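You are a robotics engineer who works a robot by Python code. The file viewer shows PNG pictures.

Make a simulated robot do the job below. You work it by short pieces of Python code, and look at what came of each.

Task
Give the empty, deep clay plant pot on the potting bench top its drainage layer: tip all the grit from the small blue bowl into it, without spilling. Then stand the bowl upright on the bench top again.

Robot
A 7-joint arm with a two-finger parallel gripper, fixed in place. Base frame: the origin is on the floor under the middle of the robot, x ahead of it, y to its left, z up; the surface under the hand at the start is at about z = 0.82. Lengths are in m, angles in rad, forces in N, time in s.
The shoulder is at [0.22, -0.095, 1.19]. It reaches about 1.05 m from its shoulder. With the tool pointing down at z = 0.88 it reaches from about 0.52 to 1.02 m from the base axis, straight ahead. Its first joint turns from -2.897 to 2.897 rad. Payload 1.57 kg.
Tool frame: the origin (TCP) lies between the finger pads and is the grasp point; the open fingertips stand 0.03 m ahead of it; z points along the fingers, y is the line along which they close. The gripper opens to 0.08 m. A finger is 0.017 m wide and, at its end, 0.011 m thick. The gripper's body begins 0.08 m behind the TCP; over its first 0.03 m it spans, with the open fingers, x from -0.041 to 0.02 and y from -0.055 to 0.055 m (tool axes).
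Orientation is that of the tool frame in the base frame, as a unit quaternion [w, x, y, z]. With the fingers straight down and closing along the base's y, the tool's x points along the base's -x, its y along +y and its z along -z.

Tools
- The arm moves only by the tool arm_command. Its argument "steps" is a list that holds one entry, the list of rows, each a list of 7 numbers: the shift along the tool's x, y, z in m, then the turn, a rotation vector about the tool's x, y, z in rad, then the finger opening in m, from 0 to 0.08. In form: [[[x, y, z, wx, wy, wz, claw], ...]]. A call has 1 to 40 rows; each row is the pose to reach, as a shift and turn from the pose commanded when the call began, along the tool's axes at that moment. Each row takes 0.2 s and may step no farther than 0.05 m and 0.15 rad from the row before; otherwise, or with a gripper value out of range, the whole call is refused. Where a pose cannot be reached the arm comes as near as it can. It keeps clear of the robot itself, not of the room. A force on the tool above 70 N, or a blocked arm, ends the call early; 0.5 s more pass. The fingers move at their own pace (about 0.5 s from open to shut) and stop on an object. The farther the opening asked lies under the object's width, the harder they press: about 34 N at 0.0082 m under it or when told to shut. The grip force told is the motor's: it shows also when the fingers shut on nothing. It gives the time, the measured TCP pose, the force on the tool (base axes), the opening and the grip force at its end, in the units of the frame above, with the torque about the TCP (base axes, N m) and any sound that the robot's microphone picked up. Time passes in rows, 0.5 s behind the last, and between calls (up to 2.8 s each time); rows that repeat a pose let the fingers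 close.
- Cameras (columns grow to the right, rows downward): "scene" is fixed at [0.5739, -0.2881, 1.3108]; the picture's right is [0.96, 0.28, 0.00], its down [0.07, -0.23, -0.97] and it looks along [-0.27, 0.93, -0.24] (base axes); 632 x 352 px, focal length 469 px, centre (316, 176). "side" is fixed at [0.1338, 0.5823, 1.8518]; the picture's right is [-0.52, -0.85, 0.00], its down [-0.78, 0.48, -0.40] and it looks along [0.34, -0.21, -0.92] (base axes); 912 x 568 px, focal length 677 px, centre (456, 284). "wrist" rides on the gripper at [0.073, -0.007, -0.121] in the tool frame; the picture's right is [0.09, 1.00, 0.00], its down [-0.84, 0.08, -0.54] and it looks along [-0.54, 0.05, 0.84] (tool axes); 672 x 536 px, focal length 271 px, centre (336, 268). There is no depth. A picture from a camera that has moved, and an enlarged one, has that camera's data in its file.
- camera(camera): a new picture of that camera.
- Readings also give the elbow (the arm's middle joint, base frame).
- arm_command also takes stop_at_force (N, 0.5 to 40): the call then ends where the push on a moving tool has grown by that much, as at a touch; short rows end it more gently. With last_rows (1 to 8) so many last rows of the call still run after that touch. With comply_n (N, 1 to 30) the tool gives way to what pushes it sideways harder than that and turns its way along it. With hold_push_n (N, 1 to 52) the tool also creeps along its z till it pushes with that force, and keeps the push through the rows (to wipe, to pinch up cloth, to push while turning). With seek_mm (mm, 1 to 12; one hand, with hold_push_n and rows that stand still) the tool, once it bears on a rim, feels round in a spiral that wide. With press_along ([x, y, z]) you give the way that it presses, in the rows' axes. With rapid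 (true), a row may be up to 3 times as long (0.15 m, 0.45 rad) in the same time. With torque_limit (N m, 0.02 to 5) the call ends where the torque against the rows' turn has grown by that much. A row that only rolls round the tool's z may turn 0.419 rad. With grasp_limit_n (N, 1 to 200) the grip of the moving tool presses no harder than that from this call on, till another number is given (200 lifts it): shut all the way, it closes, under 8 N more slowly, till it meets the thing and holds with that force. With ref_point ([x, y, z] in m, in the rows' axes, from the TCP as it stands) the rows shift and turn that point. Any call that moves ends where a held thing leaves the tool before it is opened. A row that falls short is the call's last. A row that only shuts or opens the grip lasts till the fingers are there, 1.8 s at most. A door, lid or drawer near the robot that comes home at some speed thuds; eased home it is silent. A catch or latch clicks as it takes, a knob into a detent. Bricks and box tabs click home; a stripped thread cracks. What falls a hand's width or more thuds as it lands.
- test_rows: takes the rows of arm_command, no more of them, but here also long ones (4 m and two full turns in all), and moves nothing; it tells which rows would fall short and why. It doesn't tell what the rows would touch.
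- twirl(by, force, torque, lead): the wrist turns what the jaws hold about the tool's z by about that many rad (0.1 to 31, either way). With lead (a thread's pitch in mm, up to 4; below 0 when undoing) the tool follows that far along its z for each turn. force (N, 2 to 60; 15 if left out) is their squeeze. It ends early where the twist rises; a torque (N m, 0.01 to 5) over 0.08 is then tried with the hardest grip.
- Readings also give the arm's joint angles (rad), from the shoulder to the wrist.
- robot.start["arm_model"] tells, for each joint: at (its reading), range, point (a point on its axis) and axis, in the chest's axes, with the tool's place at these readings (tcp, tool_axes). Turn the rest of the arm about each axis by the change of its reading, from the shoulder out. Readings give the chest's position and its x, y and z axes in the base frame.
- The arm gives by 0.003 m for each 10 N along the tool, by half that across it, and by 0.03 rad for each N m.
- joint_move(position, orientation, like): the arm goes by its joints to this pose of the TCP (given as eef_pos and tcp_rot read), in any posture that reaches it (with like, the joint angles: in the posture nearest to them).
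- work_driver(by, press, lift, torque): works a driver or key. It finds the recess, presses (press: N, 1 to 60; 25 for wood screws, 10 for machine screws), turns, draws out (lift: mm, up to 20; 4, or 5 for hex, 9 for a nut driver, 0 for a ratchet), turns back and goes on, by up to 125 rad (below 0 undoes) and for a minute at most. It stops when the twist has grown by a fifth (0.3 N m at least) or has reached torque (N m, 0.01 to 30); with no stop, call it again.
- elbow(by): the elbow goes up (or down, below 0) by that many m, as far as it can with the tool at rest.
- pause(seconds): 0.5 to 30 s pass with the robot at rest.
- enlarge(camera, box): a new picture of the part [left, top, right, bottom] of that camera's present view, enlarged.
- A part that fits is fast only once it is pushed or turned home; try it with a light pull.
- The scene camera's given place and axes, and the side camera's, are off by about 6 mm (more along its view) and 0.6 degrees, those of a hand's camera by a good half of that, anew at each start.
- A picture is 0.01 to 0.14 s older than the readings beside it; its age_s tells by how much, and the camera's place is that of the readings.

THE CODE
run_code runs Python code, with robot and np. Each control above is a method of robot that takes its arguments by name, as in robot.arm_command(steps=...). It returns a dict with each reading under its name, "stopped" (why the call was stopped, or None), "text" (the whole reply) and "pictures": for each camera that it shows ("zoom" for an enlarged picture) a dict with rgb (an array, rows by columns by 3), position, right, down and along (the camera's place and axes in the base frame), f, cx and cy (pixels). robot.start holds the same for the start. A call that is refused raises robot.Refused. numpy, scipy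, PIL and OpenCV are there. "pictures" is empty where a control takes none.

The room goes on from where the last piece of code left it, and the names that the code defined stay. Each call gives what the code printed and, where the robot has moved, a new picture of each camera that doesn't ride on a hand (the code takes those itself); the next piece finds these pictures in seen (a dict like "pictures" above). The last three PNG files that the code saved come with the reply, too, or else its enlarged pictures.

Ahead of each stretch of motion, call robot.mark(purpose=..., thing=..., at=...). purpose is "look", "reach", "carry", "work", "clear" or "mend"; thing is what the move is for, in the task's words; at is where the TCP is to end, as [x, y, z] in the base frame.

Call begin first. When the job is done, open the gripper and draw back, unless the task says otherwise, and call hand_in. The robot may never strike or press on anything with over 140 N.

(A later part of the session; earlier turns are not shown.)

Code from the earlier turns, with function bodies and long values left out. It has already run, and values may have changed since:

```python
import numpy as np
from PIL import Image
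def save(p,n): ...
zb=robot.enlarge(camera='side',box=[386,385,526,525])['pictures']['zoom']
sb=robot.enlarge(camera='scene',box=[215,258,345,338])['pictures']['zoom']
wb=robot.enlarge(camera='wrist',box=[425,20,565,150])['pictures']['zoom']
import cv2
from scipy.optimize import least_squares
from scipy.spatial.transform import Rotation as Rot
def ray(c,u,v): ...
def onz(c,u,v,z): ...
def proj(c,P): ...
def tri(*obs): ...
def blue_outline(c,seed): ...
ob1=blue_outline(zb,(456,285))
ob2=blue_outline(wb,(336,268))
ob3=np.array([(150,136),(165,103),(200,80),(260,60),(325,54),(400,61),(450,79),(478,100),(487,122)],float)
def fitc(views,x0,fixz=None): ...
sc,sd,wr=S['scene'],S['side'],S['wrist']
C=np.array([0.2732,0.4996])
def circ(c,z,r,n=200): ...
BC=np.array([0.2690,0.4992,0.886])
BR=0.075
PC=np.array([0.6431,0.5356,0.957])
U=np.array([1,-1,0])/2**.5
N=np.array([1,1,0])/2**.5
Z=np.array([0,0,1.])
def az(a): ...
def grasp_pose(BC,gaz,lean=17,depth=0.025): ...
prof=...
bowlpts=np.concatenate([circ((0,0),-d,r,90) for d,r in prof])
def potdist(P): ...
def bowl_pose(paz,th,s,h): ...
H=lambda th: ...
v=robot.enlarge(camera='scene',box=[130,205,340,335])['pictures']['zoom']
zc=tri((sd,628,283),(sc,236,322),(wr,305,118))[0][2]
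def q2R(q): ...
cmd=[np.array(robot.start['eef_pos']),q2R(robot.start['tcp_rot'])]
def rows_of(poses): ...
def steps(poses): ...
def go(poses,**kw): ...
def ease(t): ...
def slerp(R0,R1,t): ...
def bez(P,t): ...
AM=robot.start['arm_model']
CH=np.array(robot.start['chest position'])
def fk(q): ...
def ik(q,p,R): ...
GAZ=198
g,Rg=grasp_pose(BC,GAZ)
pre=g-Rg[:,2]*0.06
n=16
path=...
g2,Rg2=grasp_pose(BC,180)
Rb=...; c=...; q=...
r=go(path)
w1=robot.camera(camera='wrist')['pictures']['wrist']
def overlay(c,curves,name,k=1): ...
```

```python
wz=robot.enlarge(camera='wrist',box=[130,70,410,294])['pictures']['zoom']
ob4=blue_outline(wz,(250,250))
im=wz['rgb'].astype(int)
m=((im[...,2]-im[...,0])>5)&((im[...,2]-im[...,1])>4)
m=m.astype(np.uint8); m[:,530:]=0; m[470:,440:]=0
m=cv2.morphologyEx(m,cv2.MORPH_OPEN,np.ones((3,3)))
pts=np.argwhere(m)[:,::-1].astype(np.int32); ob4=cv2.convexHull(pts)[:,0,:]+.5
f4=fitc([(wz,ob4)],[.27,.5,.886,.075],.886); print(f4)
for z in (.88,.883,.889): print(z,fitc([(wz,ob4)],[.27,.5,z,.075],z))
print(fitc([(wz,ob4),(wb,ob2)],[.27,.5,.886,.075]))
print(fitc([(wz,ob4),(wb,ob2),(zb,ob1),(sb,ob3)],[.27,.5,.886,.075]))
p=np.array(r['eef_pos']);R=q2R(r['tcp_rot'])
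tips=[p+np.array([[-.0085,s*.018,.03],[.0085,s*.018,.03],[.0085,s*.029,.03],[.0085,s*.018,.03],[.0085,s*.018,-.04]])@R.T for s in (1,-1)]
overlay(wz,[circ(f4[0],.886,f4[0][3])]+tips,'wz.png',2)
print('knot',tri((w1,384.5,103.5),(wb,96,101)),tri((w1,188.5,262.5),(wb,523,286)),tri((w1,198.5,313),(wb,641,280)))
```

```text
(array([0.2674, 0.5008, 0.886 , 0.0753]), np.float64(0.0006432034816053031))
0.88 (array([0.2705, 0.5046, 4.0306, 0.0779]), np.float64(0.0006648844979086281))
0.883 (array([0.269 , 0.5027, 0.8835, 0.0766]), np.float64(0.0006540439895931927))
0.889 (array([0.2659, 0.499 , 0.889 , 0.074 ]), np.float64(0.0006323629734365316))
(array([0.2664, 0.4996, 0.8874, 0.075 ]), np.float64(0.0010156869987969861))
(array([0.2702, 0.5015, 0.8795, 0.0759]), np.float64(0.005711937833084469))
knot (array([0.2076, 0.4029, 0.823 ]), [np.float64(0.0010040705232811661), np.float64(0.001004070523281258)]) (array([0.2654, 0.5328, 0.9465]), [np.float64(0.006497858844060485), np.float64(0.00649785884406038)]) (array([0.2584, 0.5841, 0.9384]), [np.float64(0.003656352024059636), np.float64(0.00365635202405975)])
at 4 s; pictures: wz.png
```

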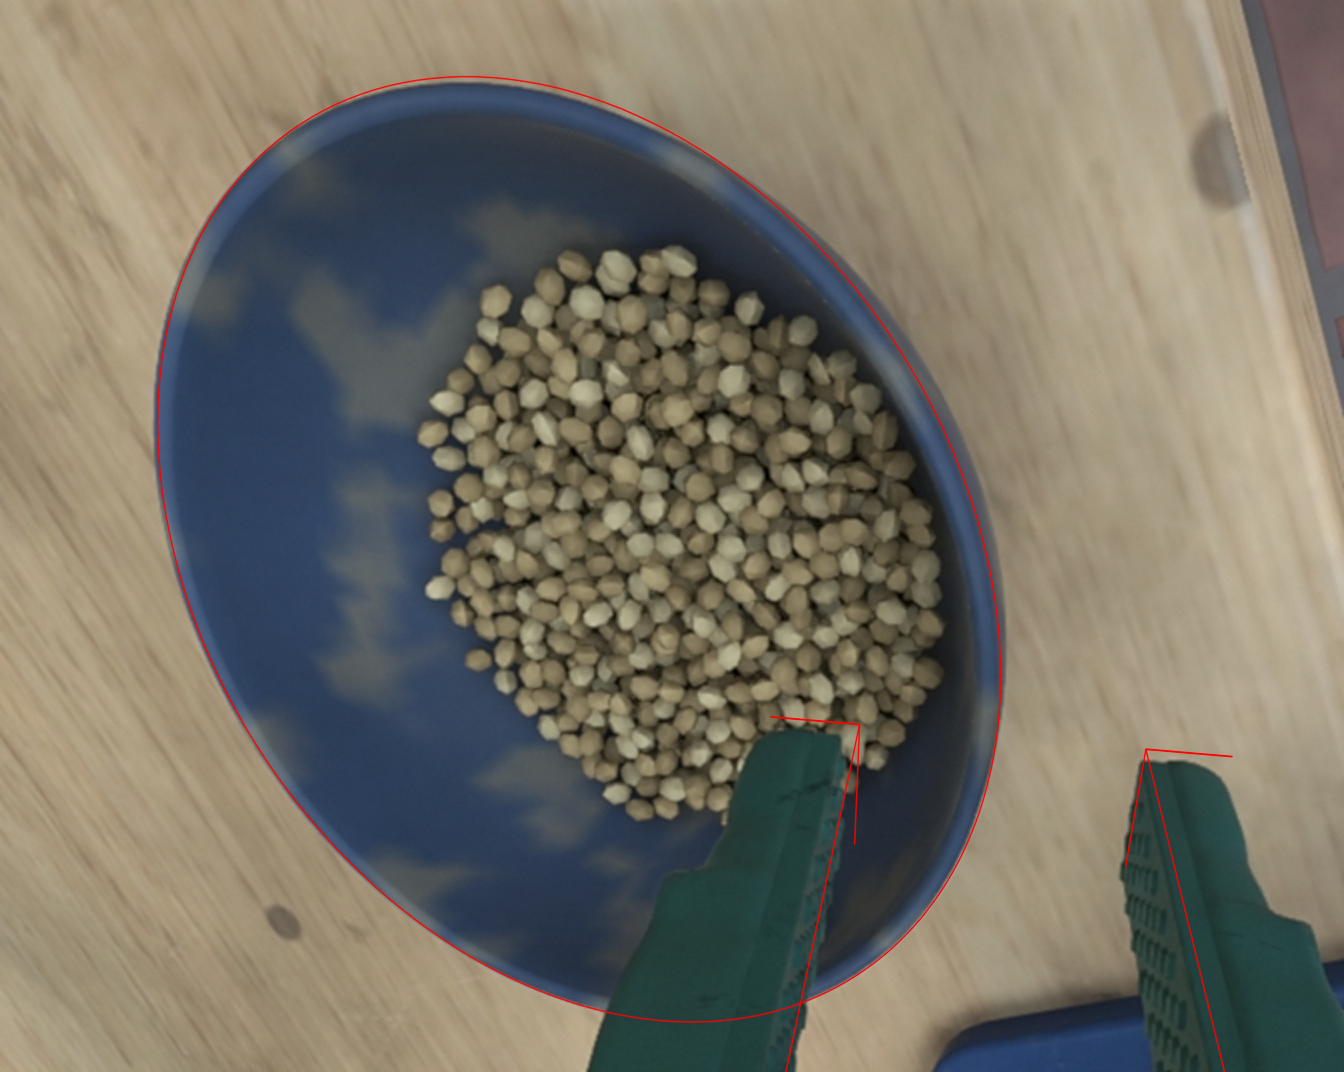

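```python
BCc=np.array([0.2672,0.5005,0.888])
g,Rg=grasp_pose(BCc,GAZ,17,0.026)
robot.mark(purpose='reach',thing='small blue bowl',at=g.tolist())
p0=cmd[0].copy()
path=[(p0+(g-p0)*ease(t),Rg,0.036-0.016*t) for t in np.arange(1,7)/6]+[(g,Rg,0.0)]*3
r=go(path)
w2=robot.enlarge(camera='wrist',box=[90,70,450,358])['pictures']['zoom']
overlay(w2,[circ(f4[0],.886,f4[0][3])],'w2.png',1)
sb2=robot.enlarge(camera='scene',box=[200,250,345,338])['pictures']['zoom']; overlay(sb2,[circ(C,.88,.075)],'sb2.png',2)
```

```text
time: 7.0
eef_pos: [0.1955, 0.4774, 0.8903]
tcp_rot: [-0.118, 0.799, -0.583, 0.086]
contact_force: [-0.7, -0.7, -0.1]
mean force: [-0.36, -2.02, 0.11]
ft_torque: [0.01, 0.02, -0.13]
width: 0.0098
finger_force: 33.5
joint angles: [-1.553, 0.885, 0.232, 1.834, -1.121, 0.686, 0.475]
elbow: [0.2166, 0.2686, 1.4314]
joints allow a turn about the tool's z of: [3.316, -3.491]
chest position: [0.2199, 0.0, 1.1884]
chest axes: [[1.0, 0.0, -0.0006], [0.0, 1.0, -0.0007], [0.0006, 0.0007, 1.0]]
cmd [0.1959 0.4773 0.8918] rot err [-0.0009  0.0034 -0.0041]
at 7 s; pictures: scene, side, w2.png, sb2.png
```

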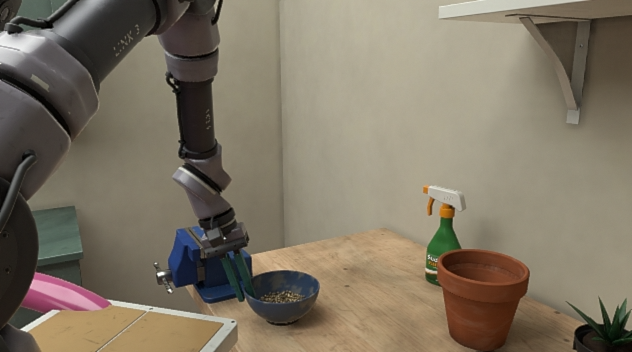

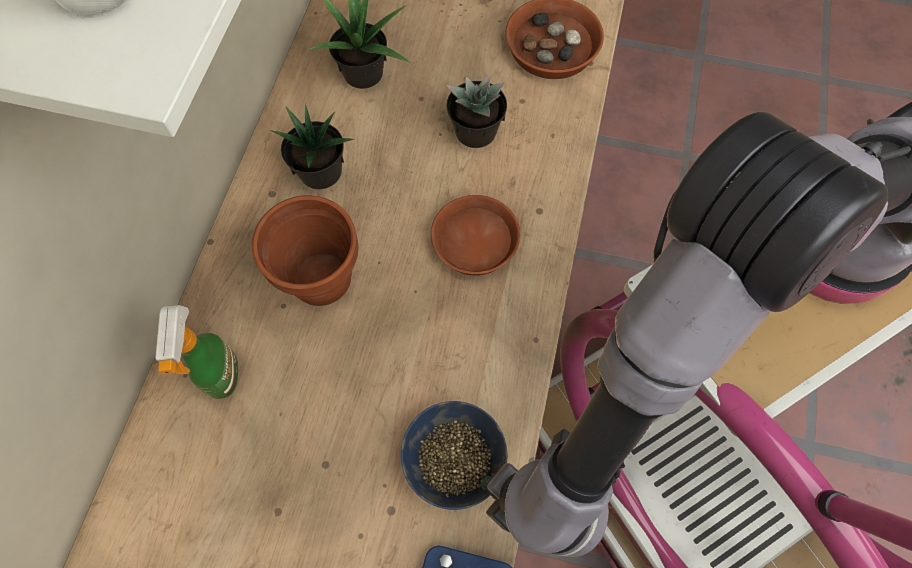

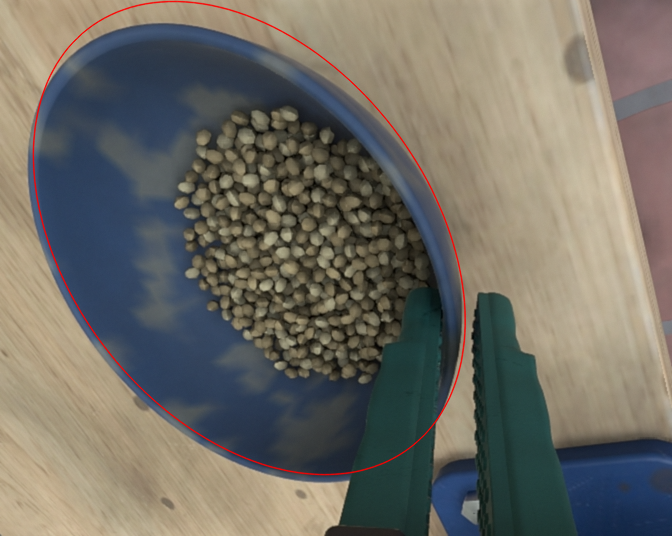

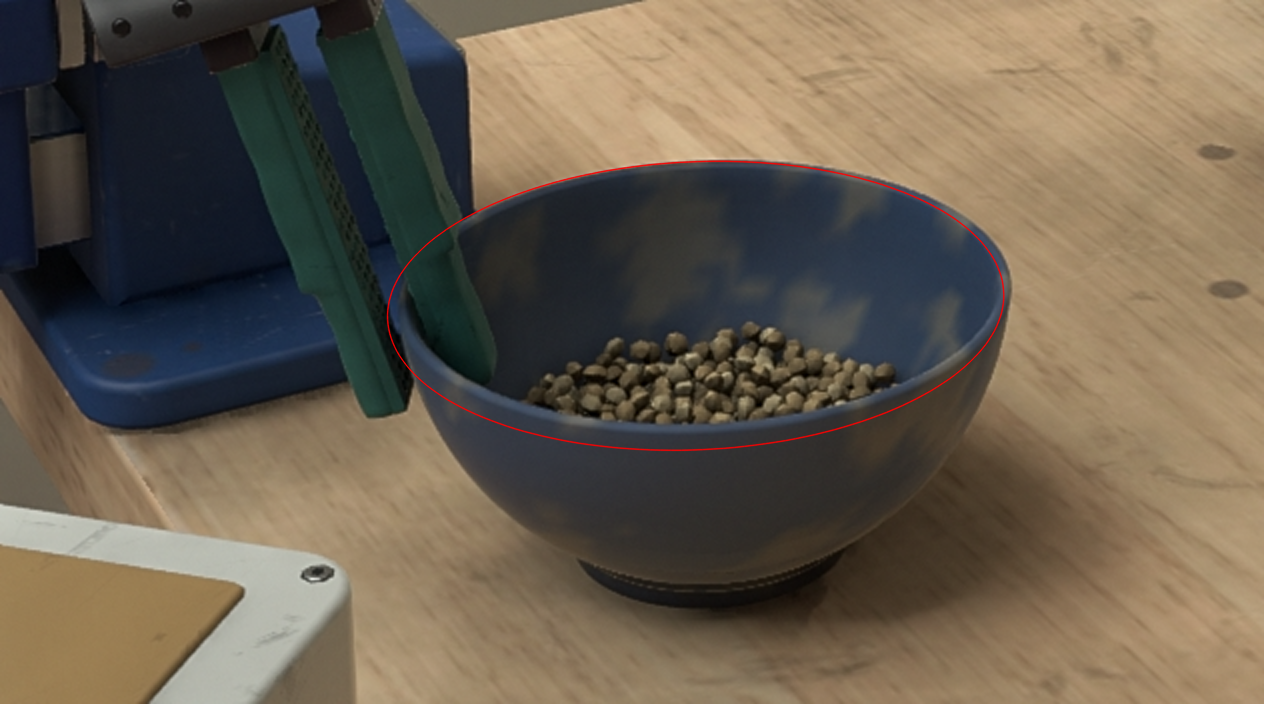

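```python
lift=g+np.array([0.025,0.005,0.085])
robot.mark(purpose='carry',thing='small blue bowl',at=lift.tolist())
path=[(bez([g,g+Z*.05,lift],ease(t)),Rg,0.0) for t in np.arange(1,8)/7]
r=go(path)
w3=robot.enlarge(camera='wrist',box=[90,70,450,358])['pictures']['zoom']; save(w3,'w3.png')
s3=robot.enlarge(camera='scene',box=[195,205,355,305])['pictures']['zoom']; overlay(s3,[],'s3.png',2)
d3=robot.enlarge(camera='side',box=[366,385,526,545])['pictures']['zoom']; save(d3,'d3.png')
```

```text
time: 8.7
eef_pos: [0.2196, 0.4818, 0.9768]
tcp_rot: [-0.116, 0.801, -0.581, 0.085]
contact_force: [-0.1, -0.5, -4.3]
ft_torque: [-0.15, 0.36, 0.01]
width: 0.0098
finger_force: 34.2
joint angles: [-1.454, 0.735, 0.305, 1.85, -1.031, 0.808, 0.255]
elbow: [0.2441, 0.2243, 1.4855]
joints allow a turn about the tool's z of: [3.665, -3.316]
chest position: [0.2199, 0.0001, 1.1884]
chest axes: [[1.0, 0.0, -0.0006], [0.0, 1.0, -0.0008], [0.0006, 0.0008, 1.0]]
cmd [0.2209 0.4823 0.9768] rot err [-0.0038  0.0072  0.0014]
at 9 s; pictures: scene, side, w3.png, s3.png, d3.png
```

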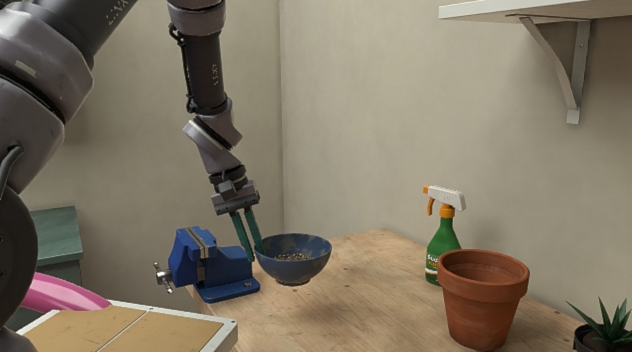

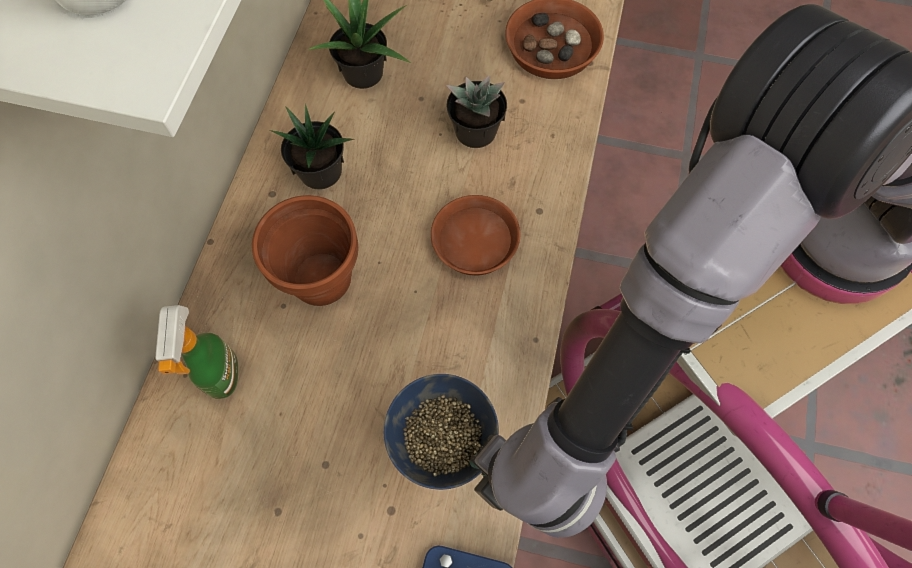

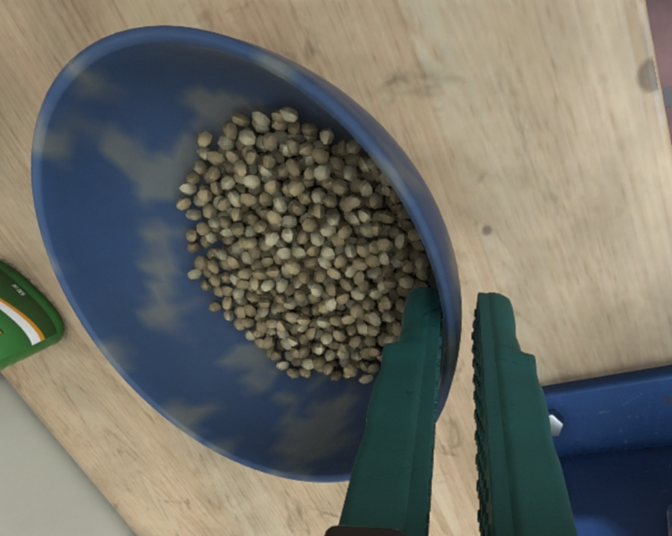

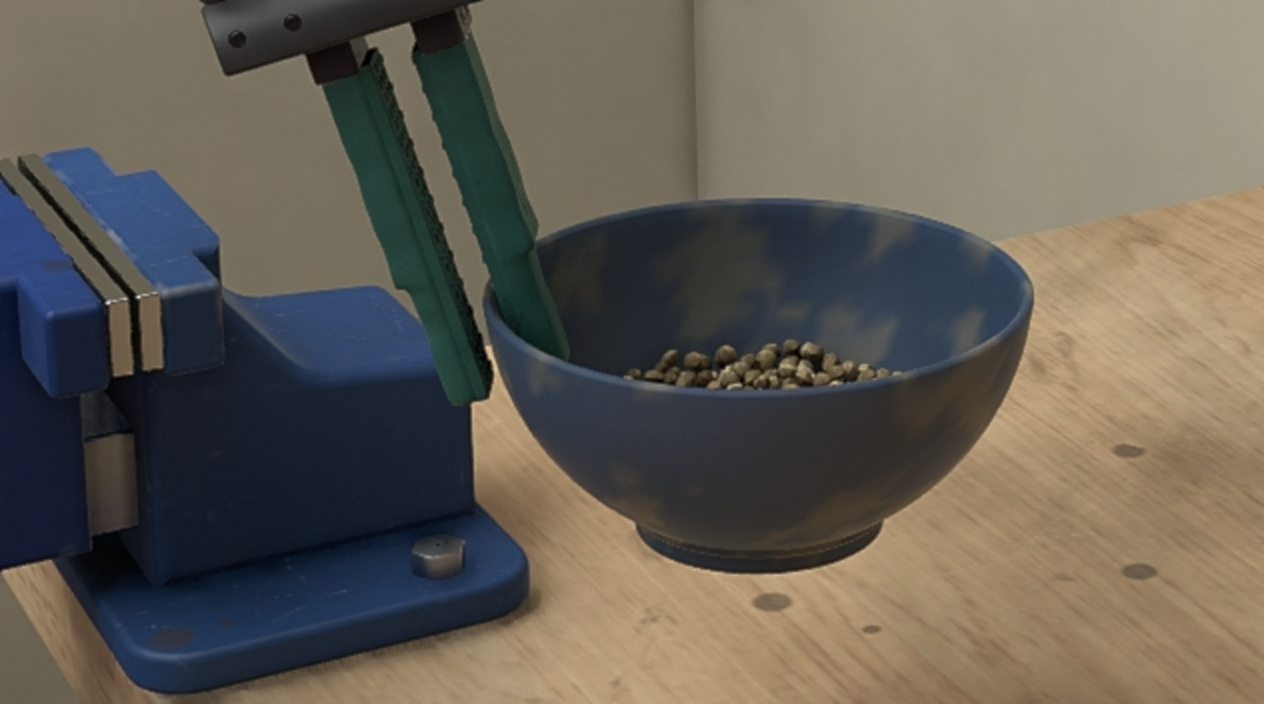

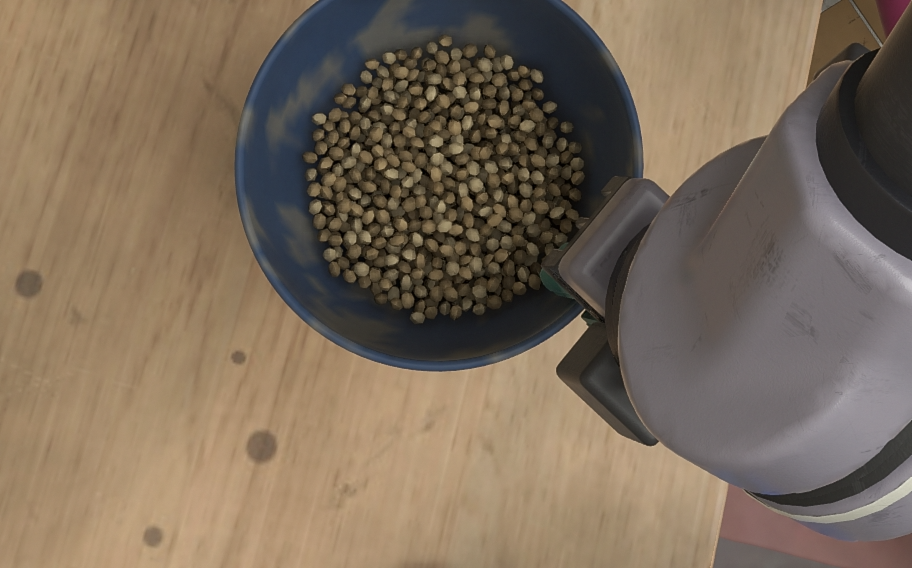

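```python
def rimcirc(c,nrm,r,d=0,n=720):
    a=np.linspace(0,2*np.pi,n); e1=np.cross(nrm,[0.3,1,0.1]); e1/=np.linalg.norm(e1); e2=np.cross(nrm,e1)
    return c-nrm*d+r*(np.outer(np.cos(a),e1)+np.outer(np.sin(a),e2))
def shifted(c,d): c=dict(c); c['position']=c['position']+d; return c
true0=np.array([0.2668,0.4997,0.887])
dsc=true0-np.array([0.2732,0.4996,.88]); dsd=true0-np.array([0.2698,0.499,.887])
def fitpose(views,c0,n0):
    def un(x): return x[:3],Rot.from_rotvec(x[3:]).apply(n0)
    def res(x):
        c,nr=un(x); o=[(x[3:]@n0)*.01]
        for cam,pts,rad,d in views:
            for u,v in pts:
                dd=ray(cam,u,v); cc=c-nr*d; P=cam['position']+dd*((cc-cam['position'])@nr)/(dd@nr)
                Q=cc+(P-cc)/np.linalg.norm(P-cc)*rad; tt=np.cross(nr,Q-cc); nn=np.cross(tt,dd); nn/=np.linalg.norm(nn)
                o.append((Q-P)@nn)
        return np.array(o)
    s=least_squares(res,np.r_[c0,0,0,0]); return (*un(s.x),np.sqrt(np.mean(s.fun**2)))
pw=[(160,26),(100,39),(55,78),(32,150),(42,230),(80,320),(140,398),(220,456),(310,482),(230,38),(300,72),(370,135)]
ps=np.array([(484,300),(560,235),(660,207),(770,198),(880,207),(980,237),(1033,290),(980,352),(880,387),(740,398),(600,382),(520,350)])/2
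pd=[(235,165),(250,85),(310,10),(258,260),(330,340),(430,372),(520,353),(575,317),(643,160),(628,80),(575,10)]
p=np.array(r['eef_pos']);R=q2R(r['tcp_rot'])
c0=true0+lift-g
for V in ([(w3,pw,.075,0)],[(shifted(s3,dsc),ps,.075,0),(shifted(d3,dsd),pd,.075,0)],[(w3,pw,.075,0),(shifted(s3,dsc),ps,.075,0),(shifted(d3,dsd),pd,.075,0)]):
    c,nr,e=fitpose(V,c0,Z); print(c,nr,e,'tool',R.T@(c-p),R.T@nr)
cT,nT=R.T@(c-p),R.T@nr
# bowl frame in tool: z = normal, x = from centre to grip
xT=-cT-(-cT@nT)*nT; xT/=np.linalg.norm(xT); BT=np.stack([xT,np.cross(nT,xT),nT],1)
def tool_for(c,Rb,gaz):
    Rw=Rb@np.stack([az(gaz),az(gaz+90),Z],1); R=Rw@BT.T; return c-R@cT,R
PAZ,GZ=-44,170
H=lambda th: np.interp(th,[0,10,20,30,40,50,60,70,80,90,100,125],[.092,.080,.067,.053,.039,.029,.021,.014,.008,.004,.003,.003])
def pour_pose(th,s=-0.02): return tool_for(*bowl_pose(PAZ,th,s,H(th)),GZ)
for th in (10,20,30,40,50,60,75,90,105,120):
    t,R=pour_pose(th); w=t-R[:,2]*.225; cam=t+R@np.array([.073,-.007,-.121]); c,Rb=bowl_pose(PAZ,th,-.02,H(th))
    ds=np.linalg.norm([max(-.047-w@U,0),max(.811-w@N,0),1.385-w[2]])
    print(th,'tcp',t.round(3),'wrist',np.array([w@U,w@N,w[2]]).round(3),'shelf',round(ds,3),'cam',np.array([cam@U,cam@N,cam[2]]).round(3),'pot',round(potdist(c+bowlpts@Rb.T),3))
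t1,R1=pour_pose(12); p0,R0=cmd[0].copy(),cmd[1].copy()
n=18
path=[(bez([p0,p0+np.array([.05,.01,.09]),t1+np.array([-.12,-.04,.02]),t1],ease(t)),slerp(R0,R1,ease(t)),0.0) for t in np.arange(1,n+1)/n]
for pp,RR,_ in path:
    P=pp+RR@cT+bowlpts@(RR@BT).T
    print(pp.round(3),round(potdist(P),3),round(min(np.linalg.norm(P-np.array(a),axis=1).min() for a in ([.526,.77,1.03],[.565,.75,1.03],[.606,.73,1.03])),3))
print(steps(path))
print(robot.test_rows(steps=[rows_of(path+[(*pour_pose(th),0.) for th in range(18,125,6)])])['text'])
```

```text
[0.2918 0.5088 0.9712] [0.009  0.0143 0.9999] 0.00024008725547376976 tool [-0.0032 -0.0722  0.0273] [-0.0094 -0.297  -0.9548]
[0.2911 0.5075 0.9716] [-0.0054  0.0284  0.9996] 0.0004693930321106749 tool [-0.0023 -0.0713  0.0266] [-0.0273 -0.2881 -0.9572]
[0.2909 0.508  0.9715] [-0.0018  0.0255  0.9997] 0.0005628399861963247 tool [-0.0028 -0.0713  0.0266] [-0.0234 -0.2905 -0.9566]
10 tcp [0.502 0.613 1.066] wrist [-0.092  0.749  1.287] shelf 0.125 cam [-0.041  0.71   1.177] pot 0.022
20 tcp [0.507 0.608 1.076] wrist [-0.047  0.75   1.296] shelf 0.108 cam [-0.015  0.71   1.179] pot 0.019
30 tcp [0.515 0.6   1.083] wrist [0.002 0.751 1.296] shelf 0.107 cam [0.013 0.71  1.176] pot 0.019
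40 tcp [0.525 0.59  1.088] wrist [0.053 0.752 1.287] shelf 0.114 cam [0.042 0.711 1.167] pot 0.017
50 tcp [0.538 0.578 1.095] wrist [0.103 0.753 1.274] shelf 0.126 cam [0.072 0.712 1.157] pot 0.017
60 tcp [0.552 0.564 1.1  ] wrist [0.152 0.754 1.253] shelf 0.144 cam [0.102 0.712 1.144] pot 0.017
75 tcp [0.577 0.541 1.103] wrist [0.22  0.755 1.209] shelf 0.184 cam [0.143 0.713 1.117] pot 0.019
90 tcp [0.603 0.516 1.099] wrist [0.277 0.756 1.152] shelf 0.24 cam [0.179 0.713 1.083] pot 0.023
105 tcp [0.628 0.491 1.092] wrist [0.319 0.756 1.087] shelf 0.302 cam [0.206 0.714 1.047] pot 0.027
120 tcp [0.652 0.468 1.077] wrist [0.343 0.757 1.015] shelf 0.374 cam [0.224 0.714 1.006] pot 0.027
[0.222 0.483 0.979] 0.198 0.281
[0.226 0.484 0.986] 0.195 0.276
[0.233 0.486 0.996] 0.189 0.27
[0.243 0.489 1.008] 0.181 0.261
[0.255 0.495 1.021] 0.171 0.249
[0.271 0.502 1.033] 0.158 0.235
[0.29  0.512 1.045] 0.144 0.218
[0.312 0.523 1.055] 0.128 0.2
[0.336 0.536 1.064] 0.111 0.181
[0.361 0.549 1.069] 0.094 0.162
[0.387 0.562 1.073] 0.078 0.142
[0.412 0.575 1.075] 0.063 0.123
[0.436 0.586 1.074] 0.05 0.106
[0.458 0.595 1.073] 0.037 0.089
[0.476 0.603 1.071] 0.028 0.077
[0.49  0.608 1.07 ] 0.024 0.068
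[0.5   0.611 1.068] 0.022 0.063
[0.503 0.612 1.068] 0.021 0.062
(np.float64(0.0291933216443913), 0.04762088980652292)
every row is in reach
at 9 s; pictures: scene, side
```

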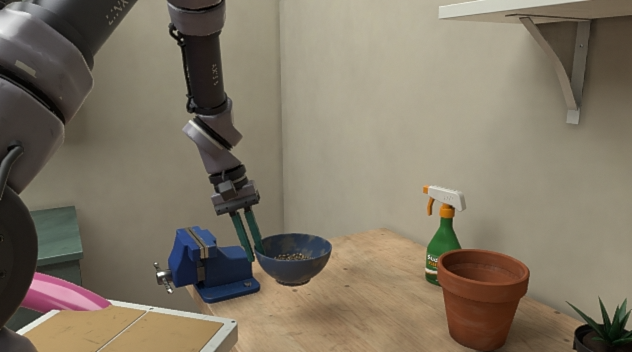

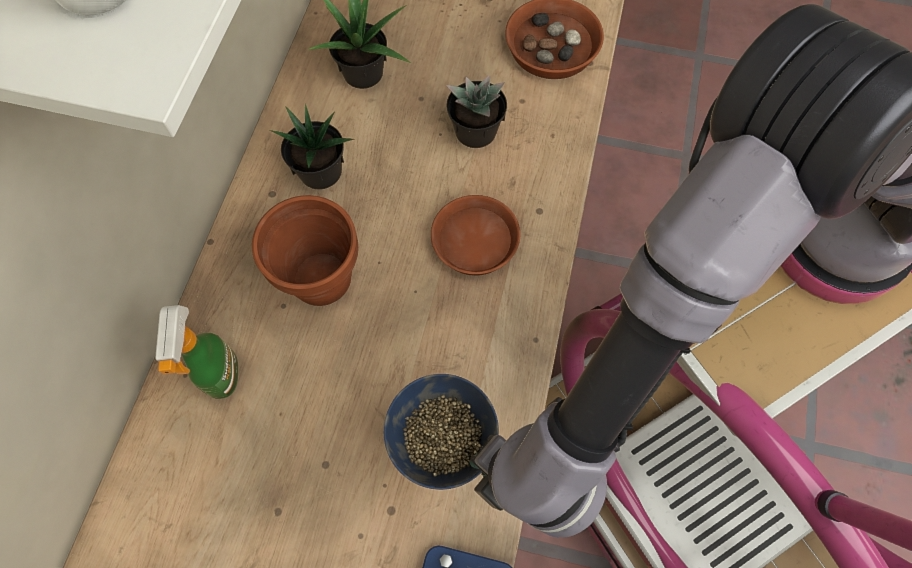

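```python
n=15
path=[(bez([p0,p0+np.array([.05,.01,.09]),t1+np.array([-.12,-.04,.02]),t1],ease(t)),slerp(R0,R1,ease(t)),0.0) for t in np.arange(1,n+1)/n]
robot.mark(purpose='carry',thing='small blue bowl',at=t1.tolist())
r=go(path)
def look(tag,sbox=[340,120,632,352],dbox=[215,150,435,370]):
    p=np.array(r['eef_pos']);R=q2R(r['tcp_rot'])
    cur=[rimcirc(p+R@cT,R@nT,BR),circ(PC,PC[2],.077)]
    w=robot.camera(camera='wrist')['pictures']['wrist']; overlay(w,cur,f'w{tag}.png',2)
    s=robot.enlarge(camera='scene',box=sbox)['pictures']['zoom']; overlay(s,[],f's{tag}.png',2)
    d=robot.enlarge(camera='side',box=dbox)['pictures']['zoom']; overlay(d,[],f'd{tag}.png',1)
    return w,s,d
w4,s4,d4=look(4)
```

```text
time: 12.7
eef_pos: [0.5025, 0.6127, 1.0681]
tcp_rot: [0.088, -0.617, 0.782, -0.002]
contact_force: [0.0, -0.4, -4.0]
ft_torque: [0.01, 0.33, 0.02]
width: 0.0098
finger_force: 33.9
joint angles: [-1.054, 0.918, 0.328, 1.143, -0.749, 1.169, -0.201]
elbow: [0.3917, 0.2311, 1.424]
joints allow a turn about the tool's z of: [4.363, -2.967]
chest position: [0.2203, 0.0003, 1.1883]
chest axes: [[1.0, 0.0, -0.0009], [0.0, 1.0, -0.001], [0.0009, 0.001, 1.0]]
cmd [0.5028 0.612  1.0677] rot err [0.0033 0.0018 0.0005]
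at 13 s; pictures: scene, side, w4.png, s4.png, d4.png
```

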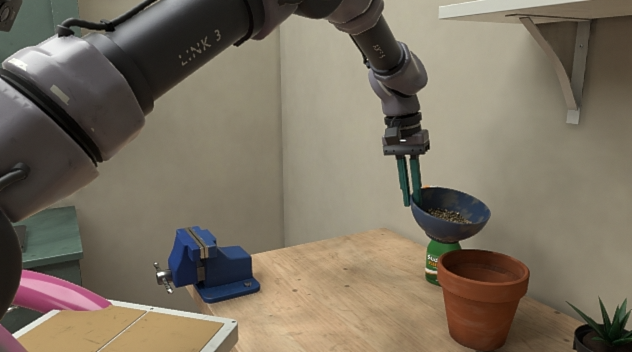

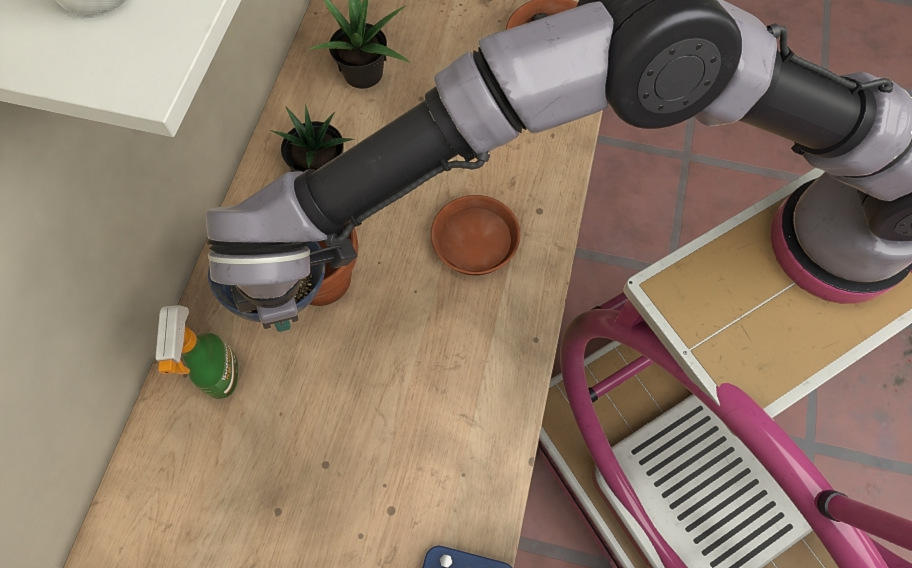

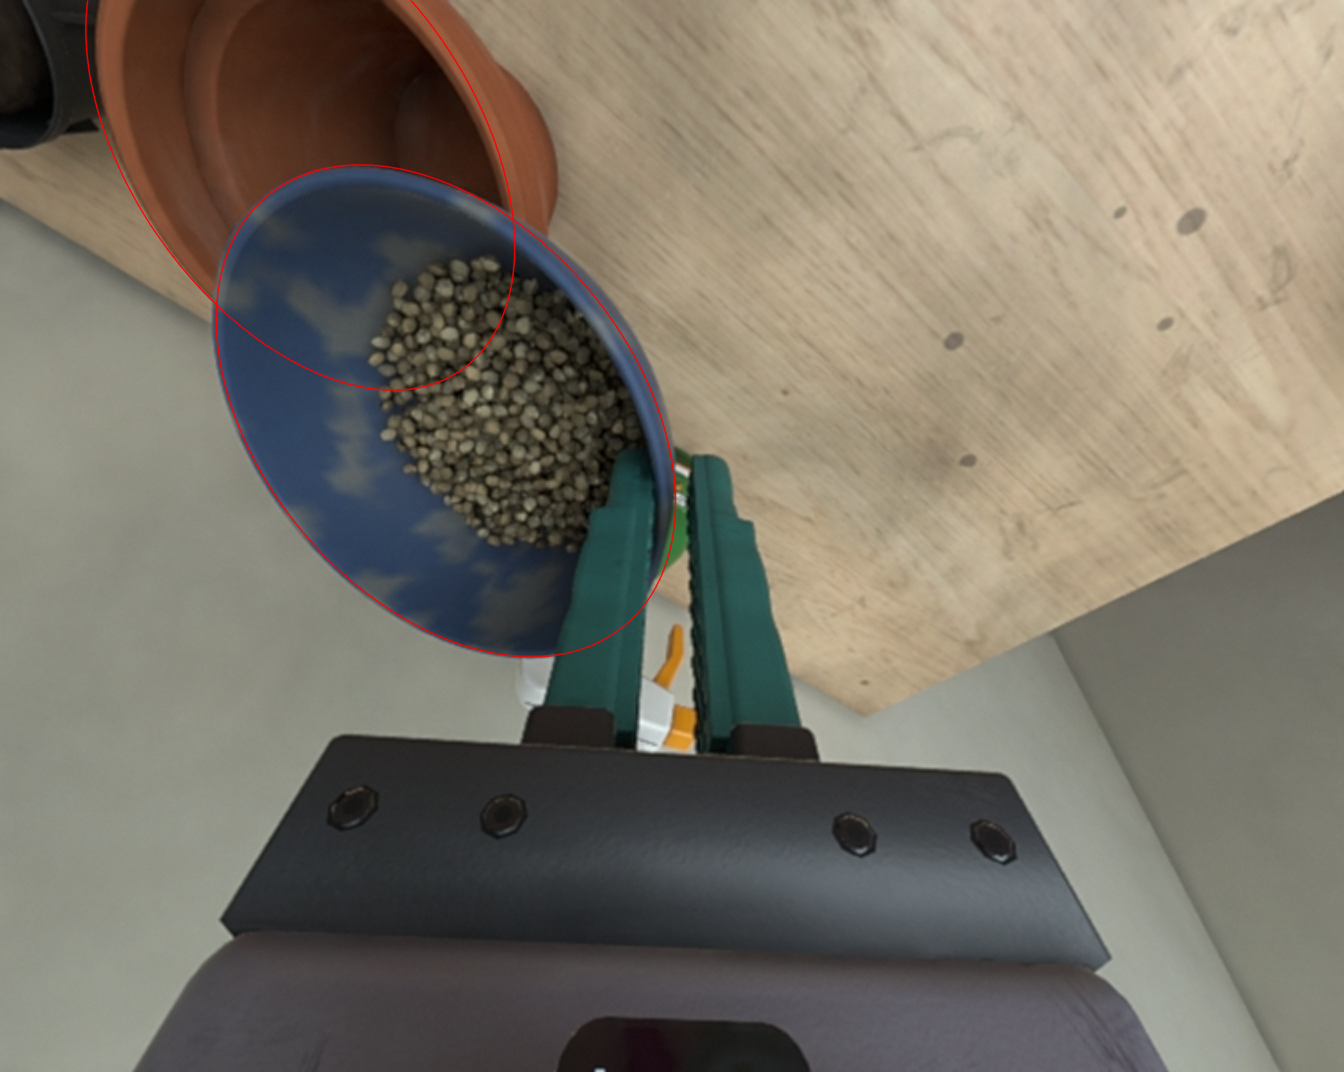

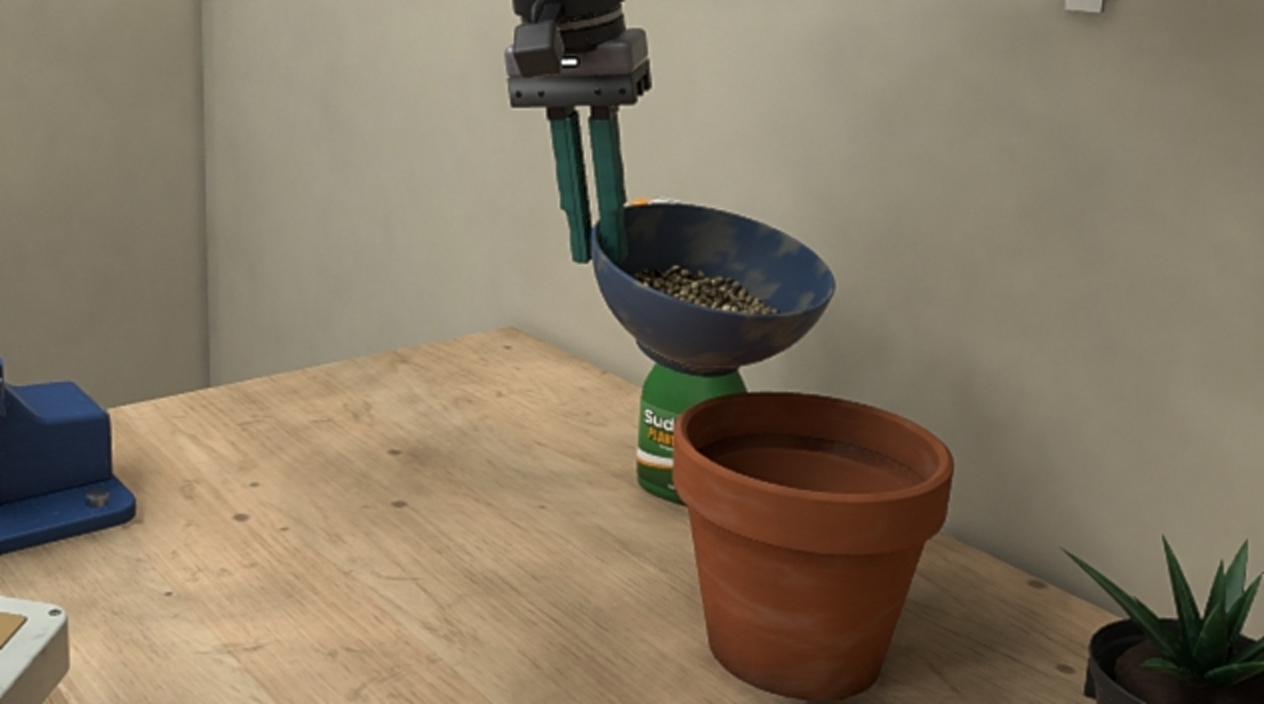

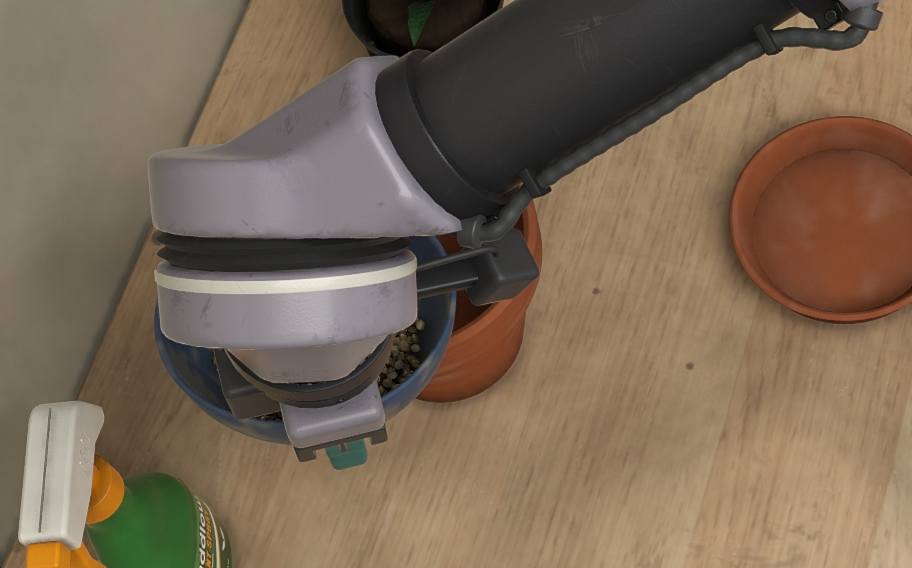

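```python
PC=np.array([0.6420,0.5352,0.957])
ths=[13.5,16.5,20,24,28,32,35.5,39,42,45,47.5,50,52,54,56,58,59.5,61,62]
path=[(*pour_pose(th),0.) for th in ths]
robot.mark(purpose='work',thing='grit from the small blue bowl into the clay plant pot',at=pour_pose(120)[0].tolist())
r=go(path)
w5,s5,d5=look(5)
```

```text
time: 17.0
eef_pos: [0.5533, 0.5595, 1.0999]
tcp_rot: [0.022, -0.536, 0.736, 0.414]
contact_force: [-0.4, -0.3, -5.0]
ft_torque: [-0.15, 0.09, -0.04]
width: 0.0098
finger_force: 33.6
joint angles: [-0.314, 1.063, 1.014, 1.456, -0.225, 0.728, -0.576]
elbow: [0.5816, 0.06, 1.3803]
joints allow a turn about the tool's z of: [4.538, -2.967]
chest position: [0.221, 0.0017, 1.1894]
chest axes: [[1.0, 0.0, -0.0011], [0.0, 1.0, -0.0006], [0.0011, 0.0006, 1.0]]
cmd [0.5545 0.5606 1.1007] rot err [0.     0.0004 0.0034]
at 17 s; pictures: scene, side, w5.png, s5.png, d5.png
```

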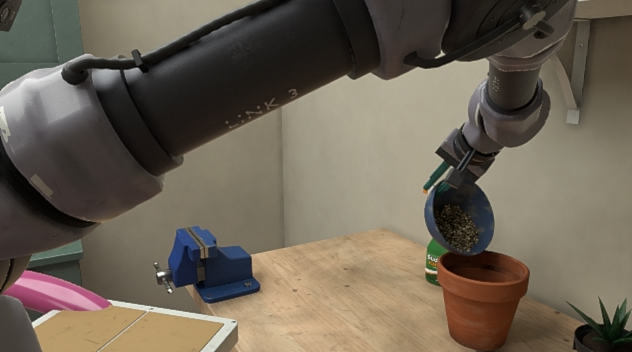

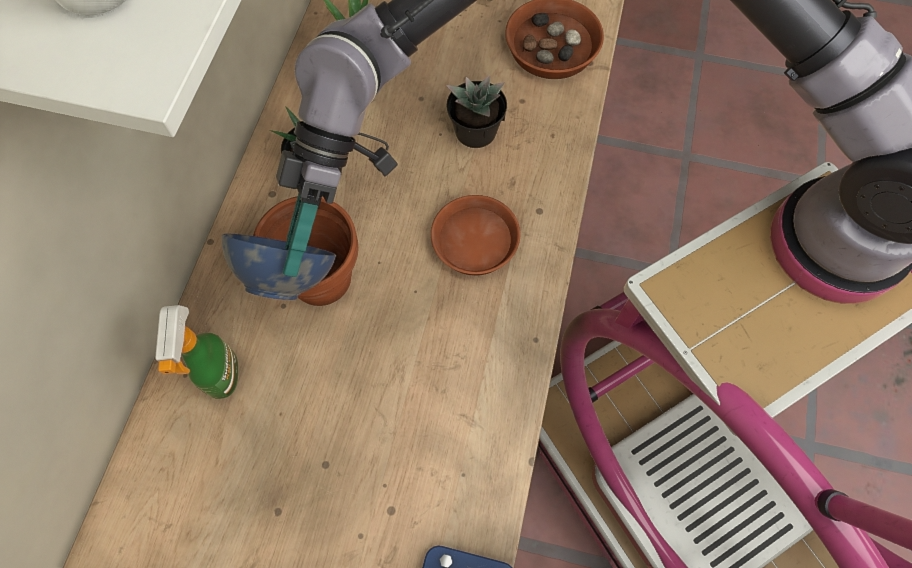

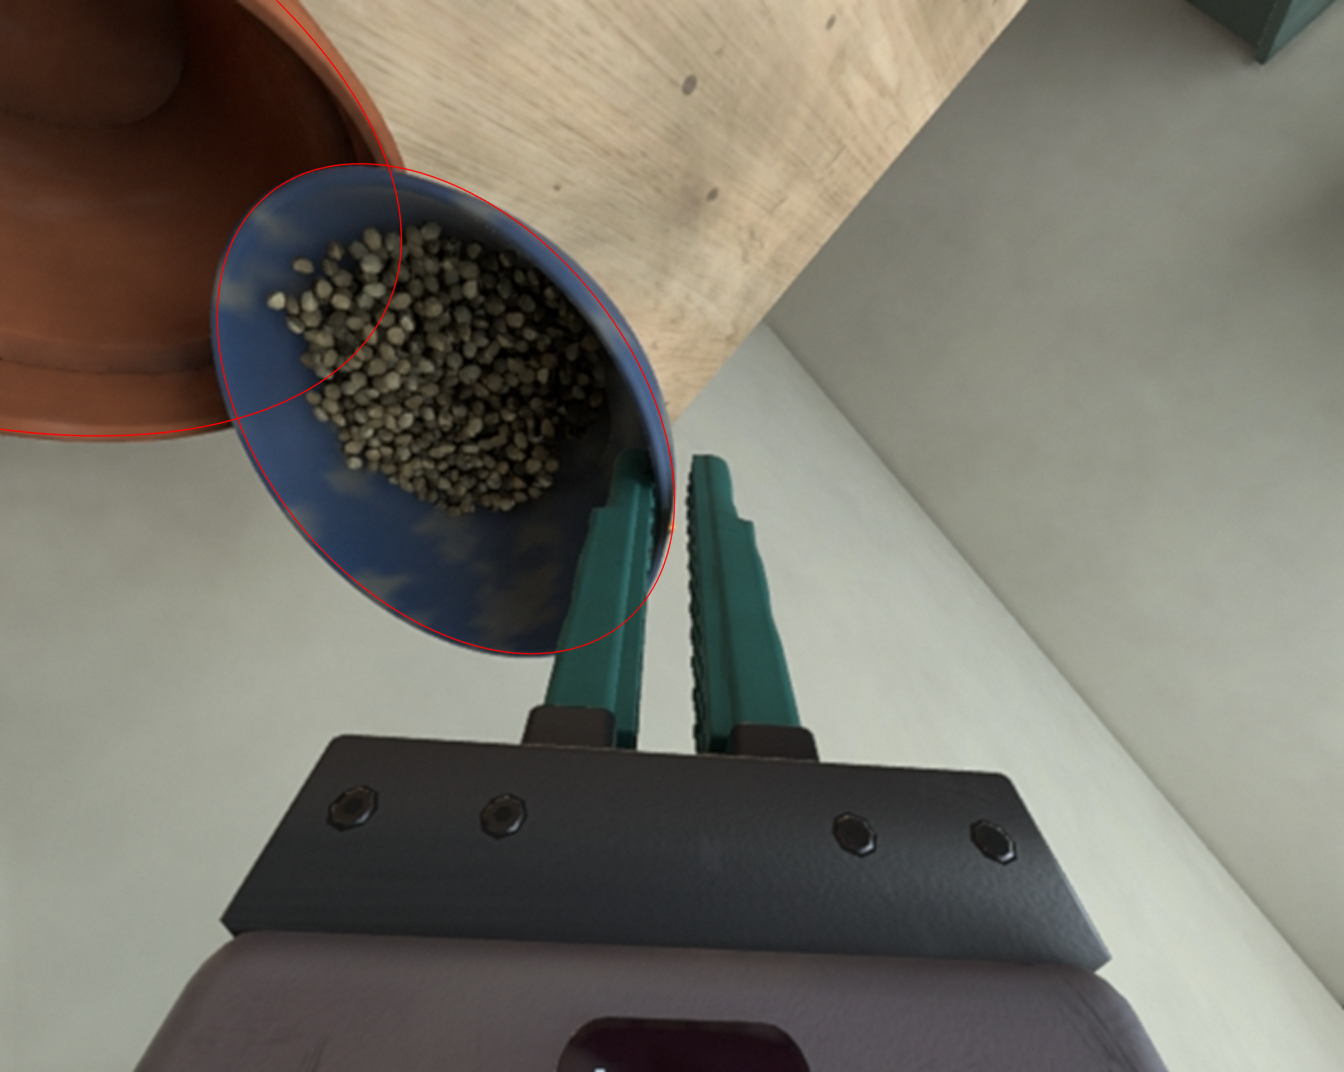

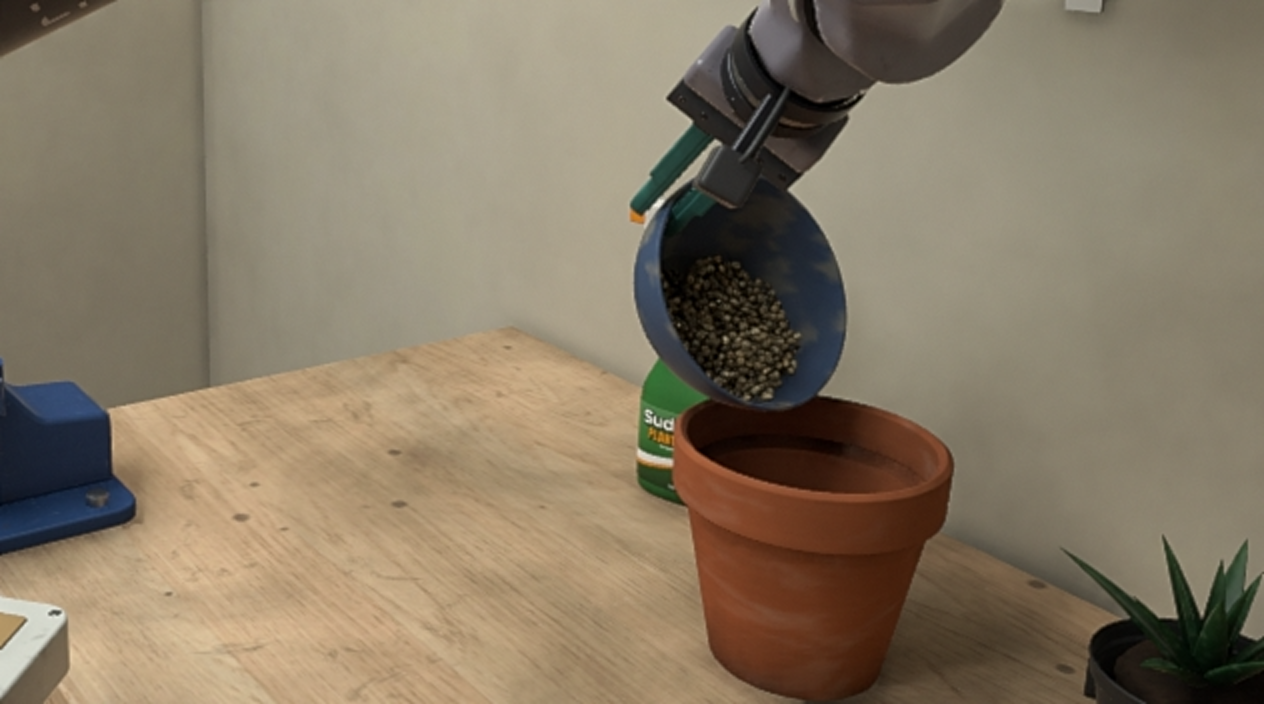

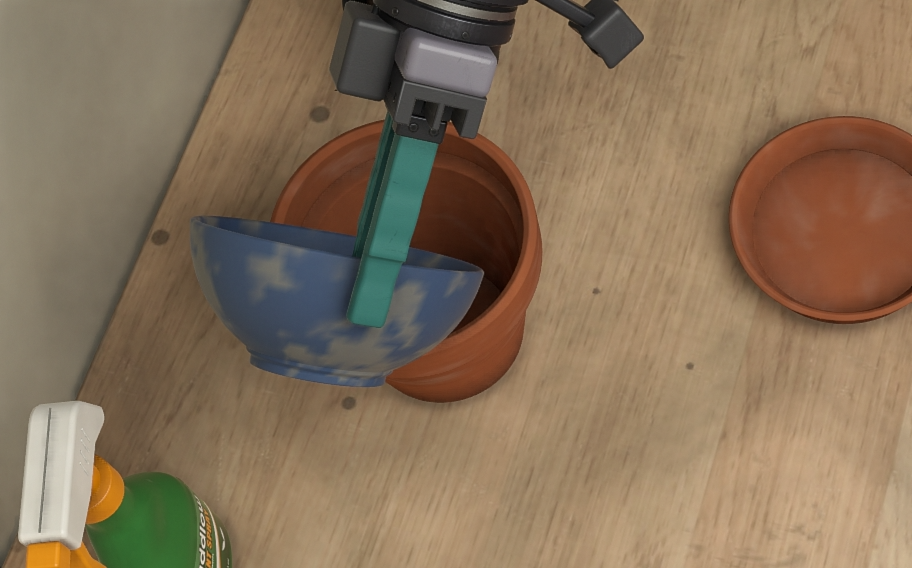

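```python
Sx=lambda th: np.interp(th,[62,72,95,120],[-.02,-.015,-.015,-.018])
ths=np.linspace(62,96,29)[1:]
path=[(*pour_pose(th,Sx(th)),0.) for th in ths]
r=go(path)
w6,s6,d6=look(6,dbox=[215,60,535,370])
```

```text
time: 23.9
eef_pos: [0.6152, 0.5036, 1.0979]
tcp_rot: [-0.024, -0.42, 0.625, 0.657]
contact_force: [-0.1, -0.6, -3.2]
ft_torque: [-0.24, -0.03, 0.0]
width: 0.0098
finger_force: 34.0
joint angles: [-0.021, 1.508, 1.344, 1.433, -0.105, 0.88, -0.958]
elbow: [0.6518, -0.0454, 1.2073]
joints allow a turn about the tool's z of: [4.887, -2.618]
chest position: [0.2211, 0.0013, 1.1894]
chest axes: [[1.0, 0.0, -0.0012], [0.0, 1.0, -0.0002], [0.0012, 0.0002, 1.0]]
cmd [0.6154 0.5019 1.0972] rot err [-0.0001 -0.0016  0.    ]
at 24 s; pictures: scene, side, w6.png, s6.png, d6.png
```

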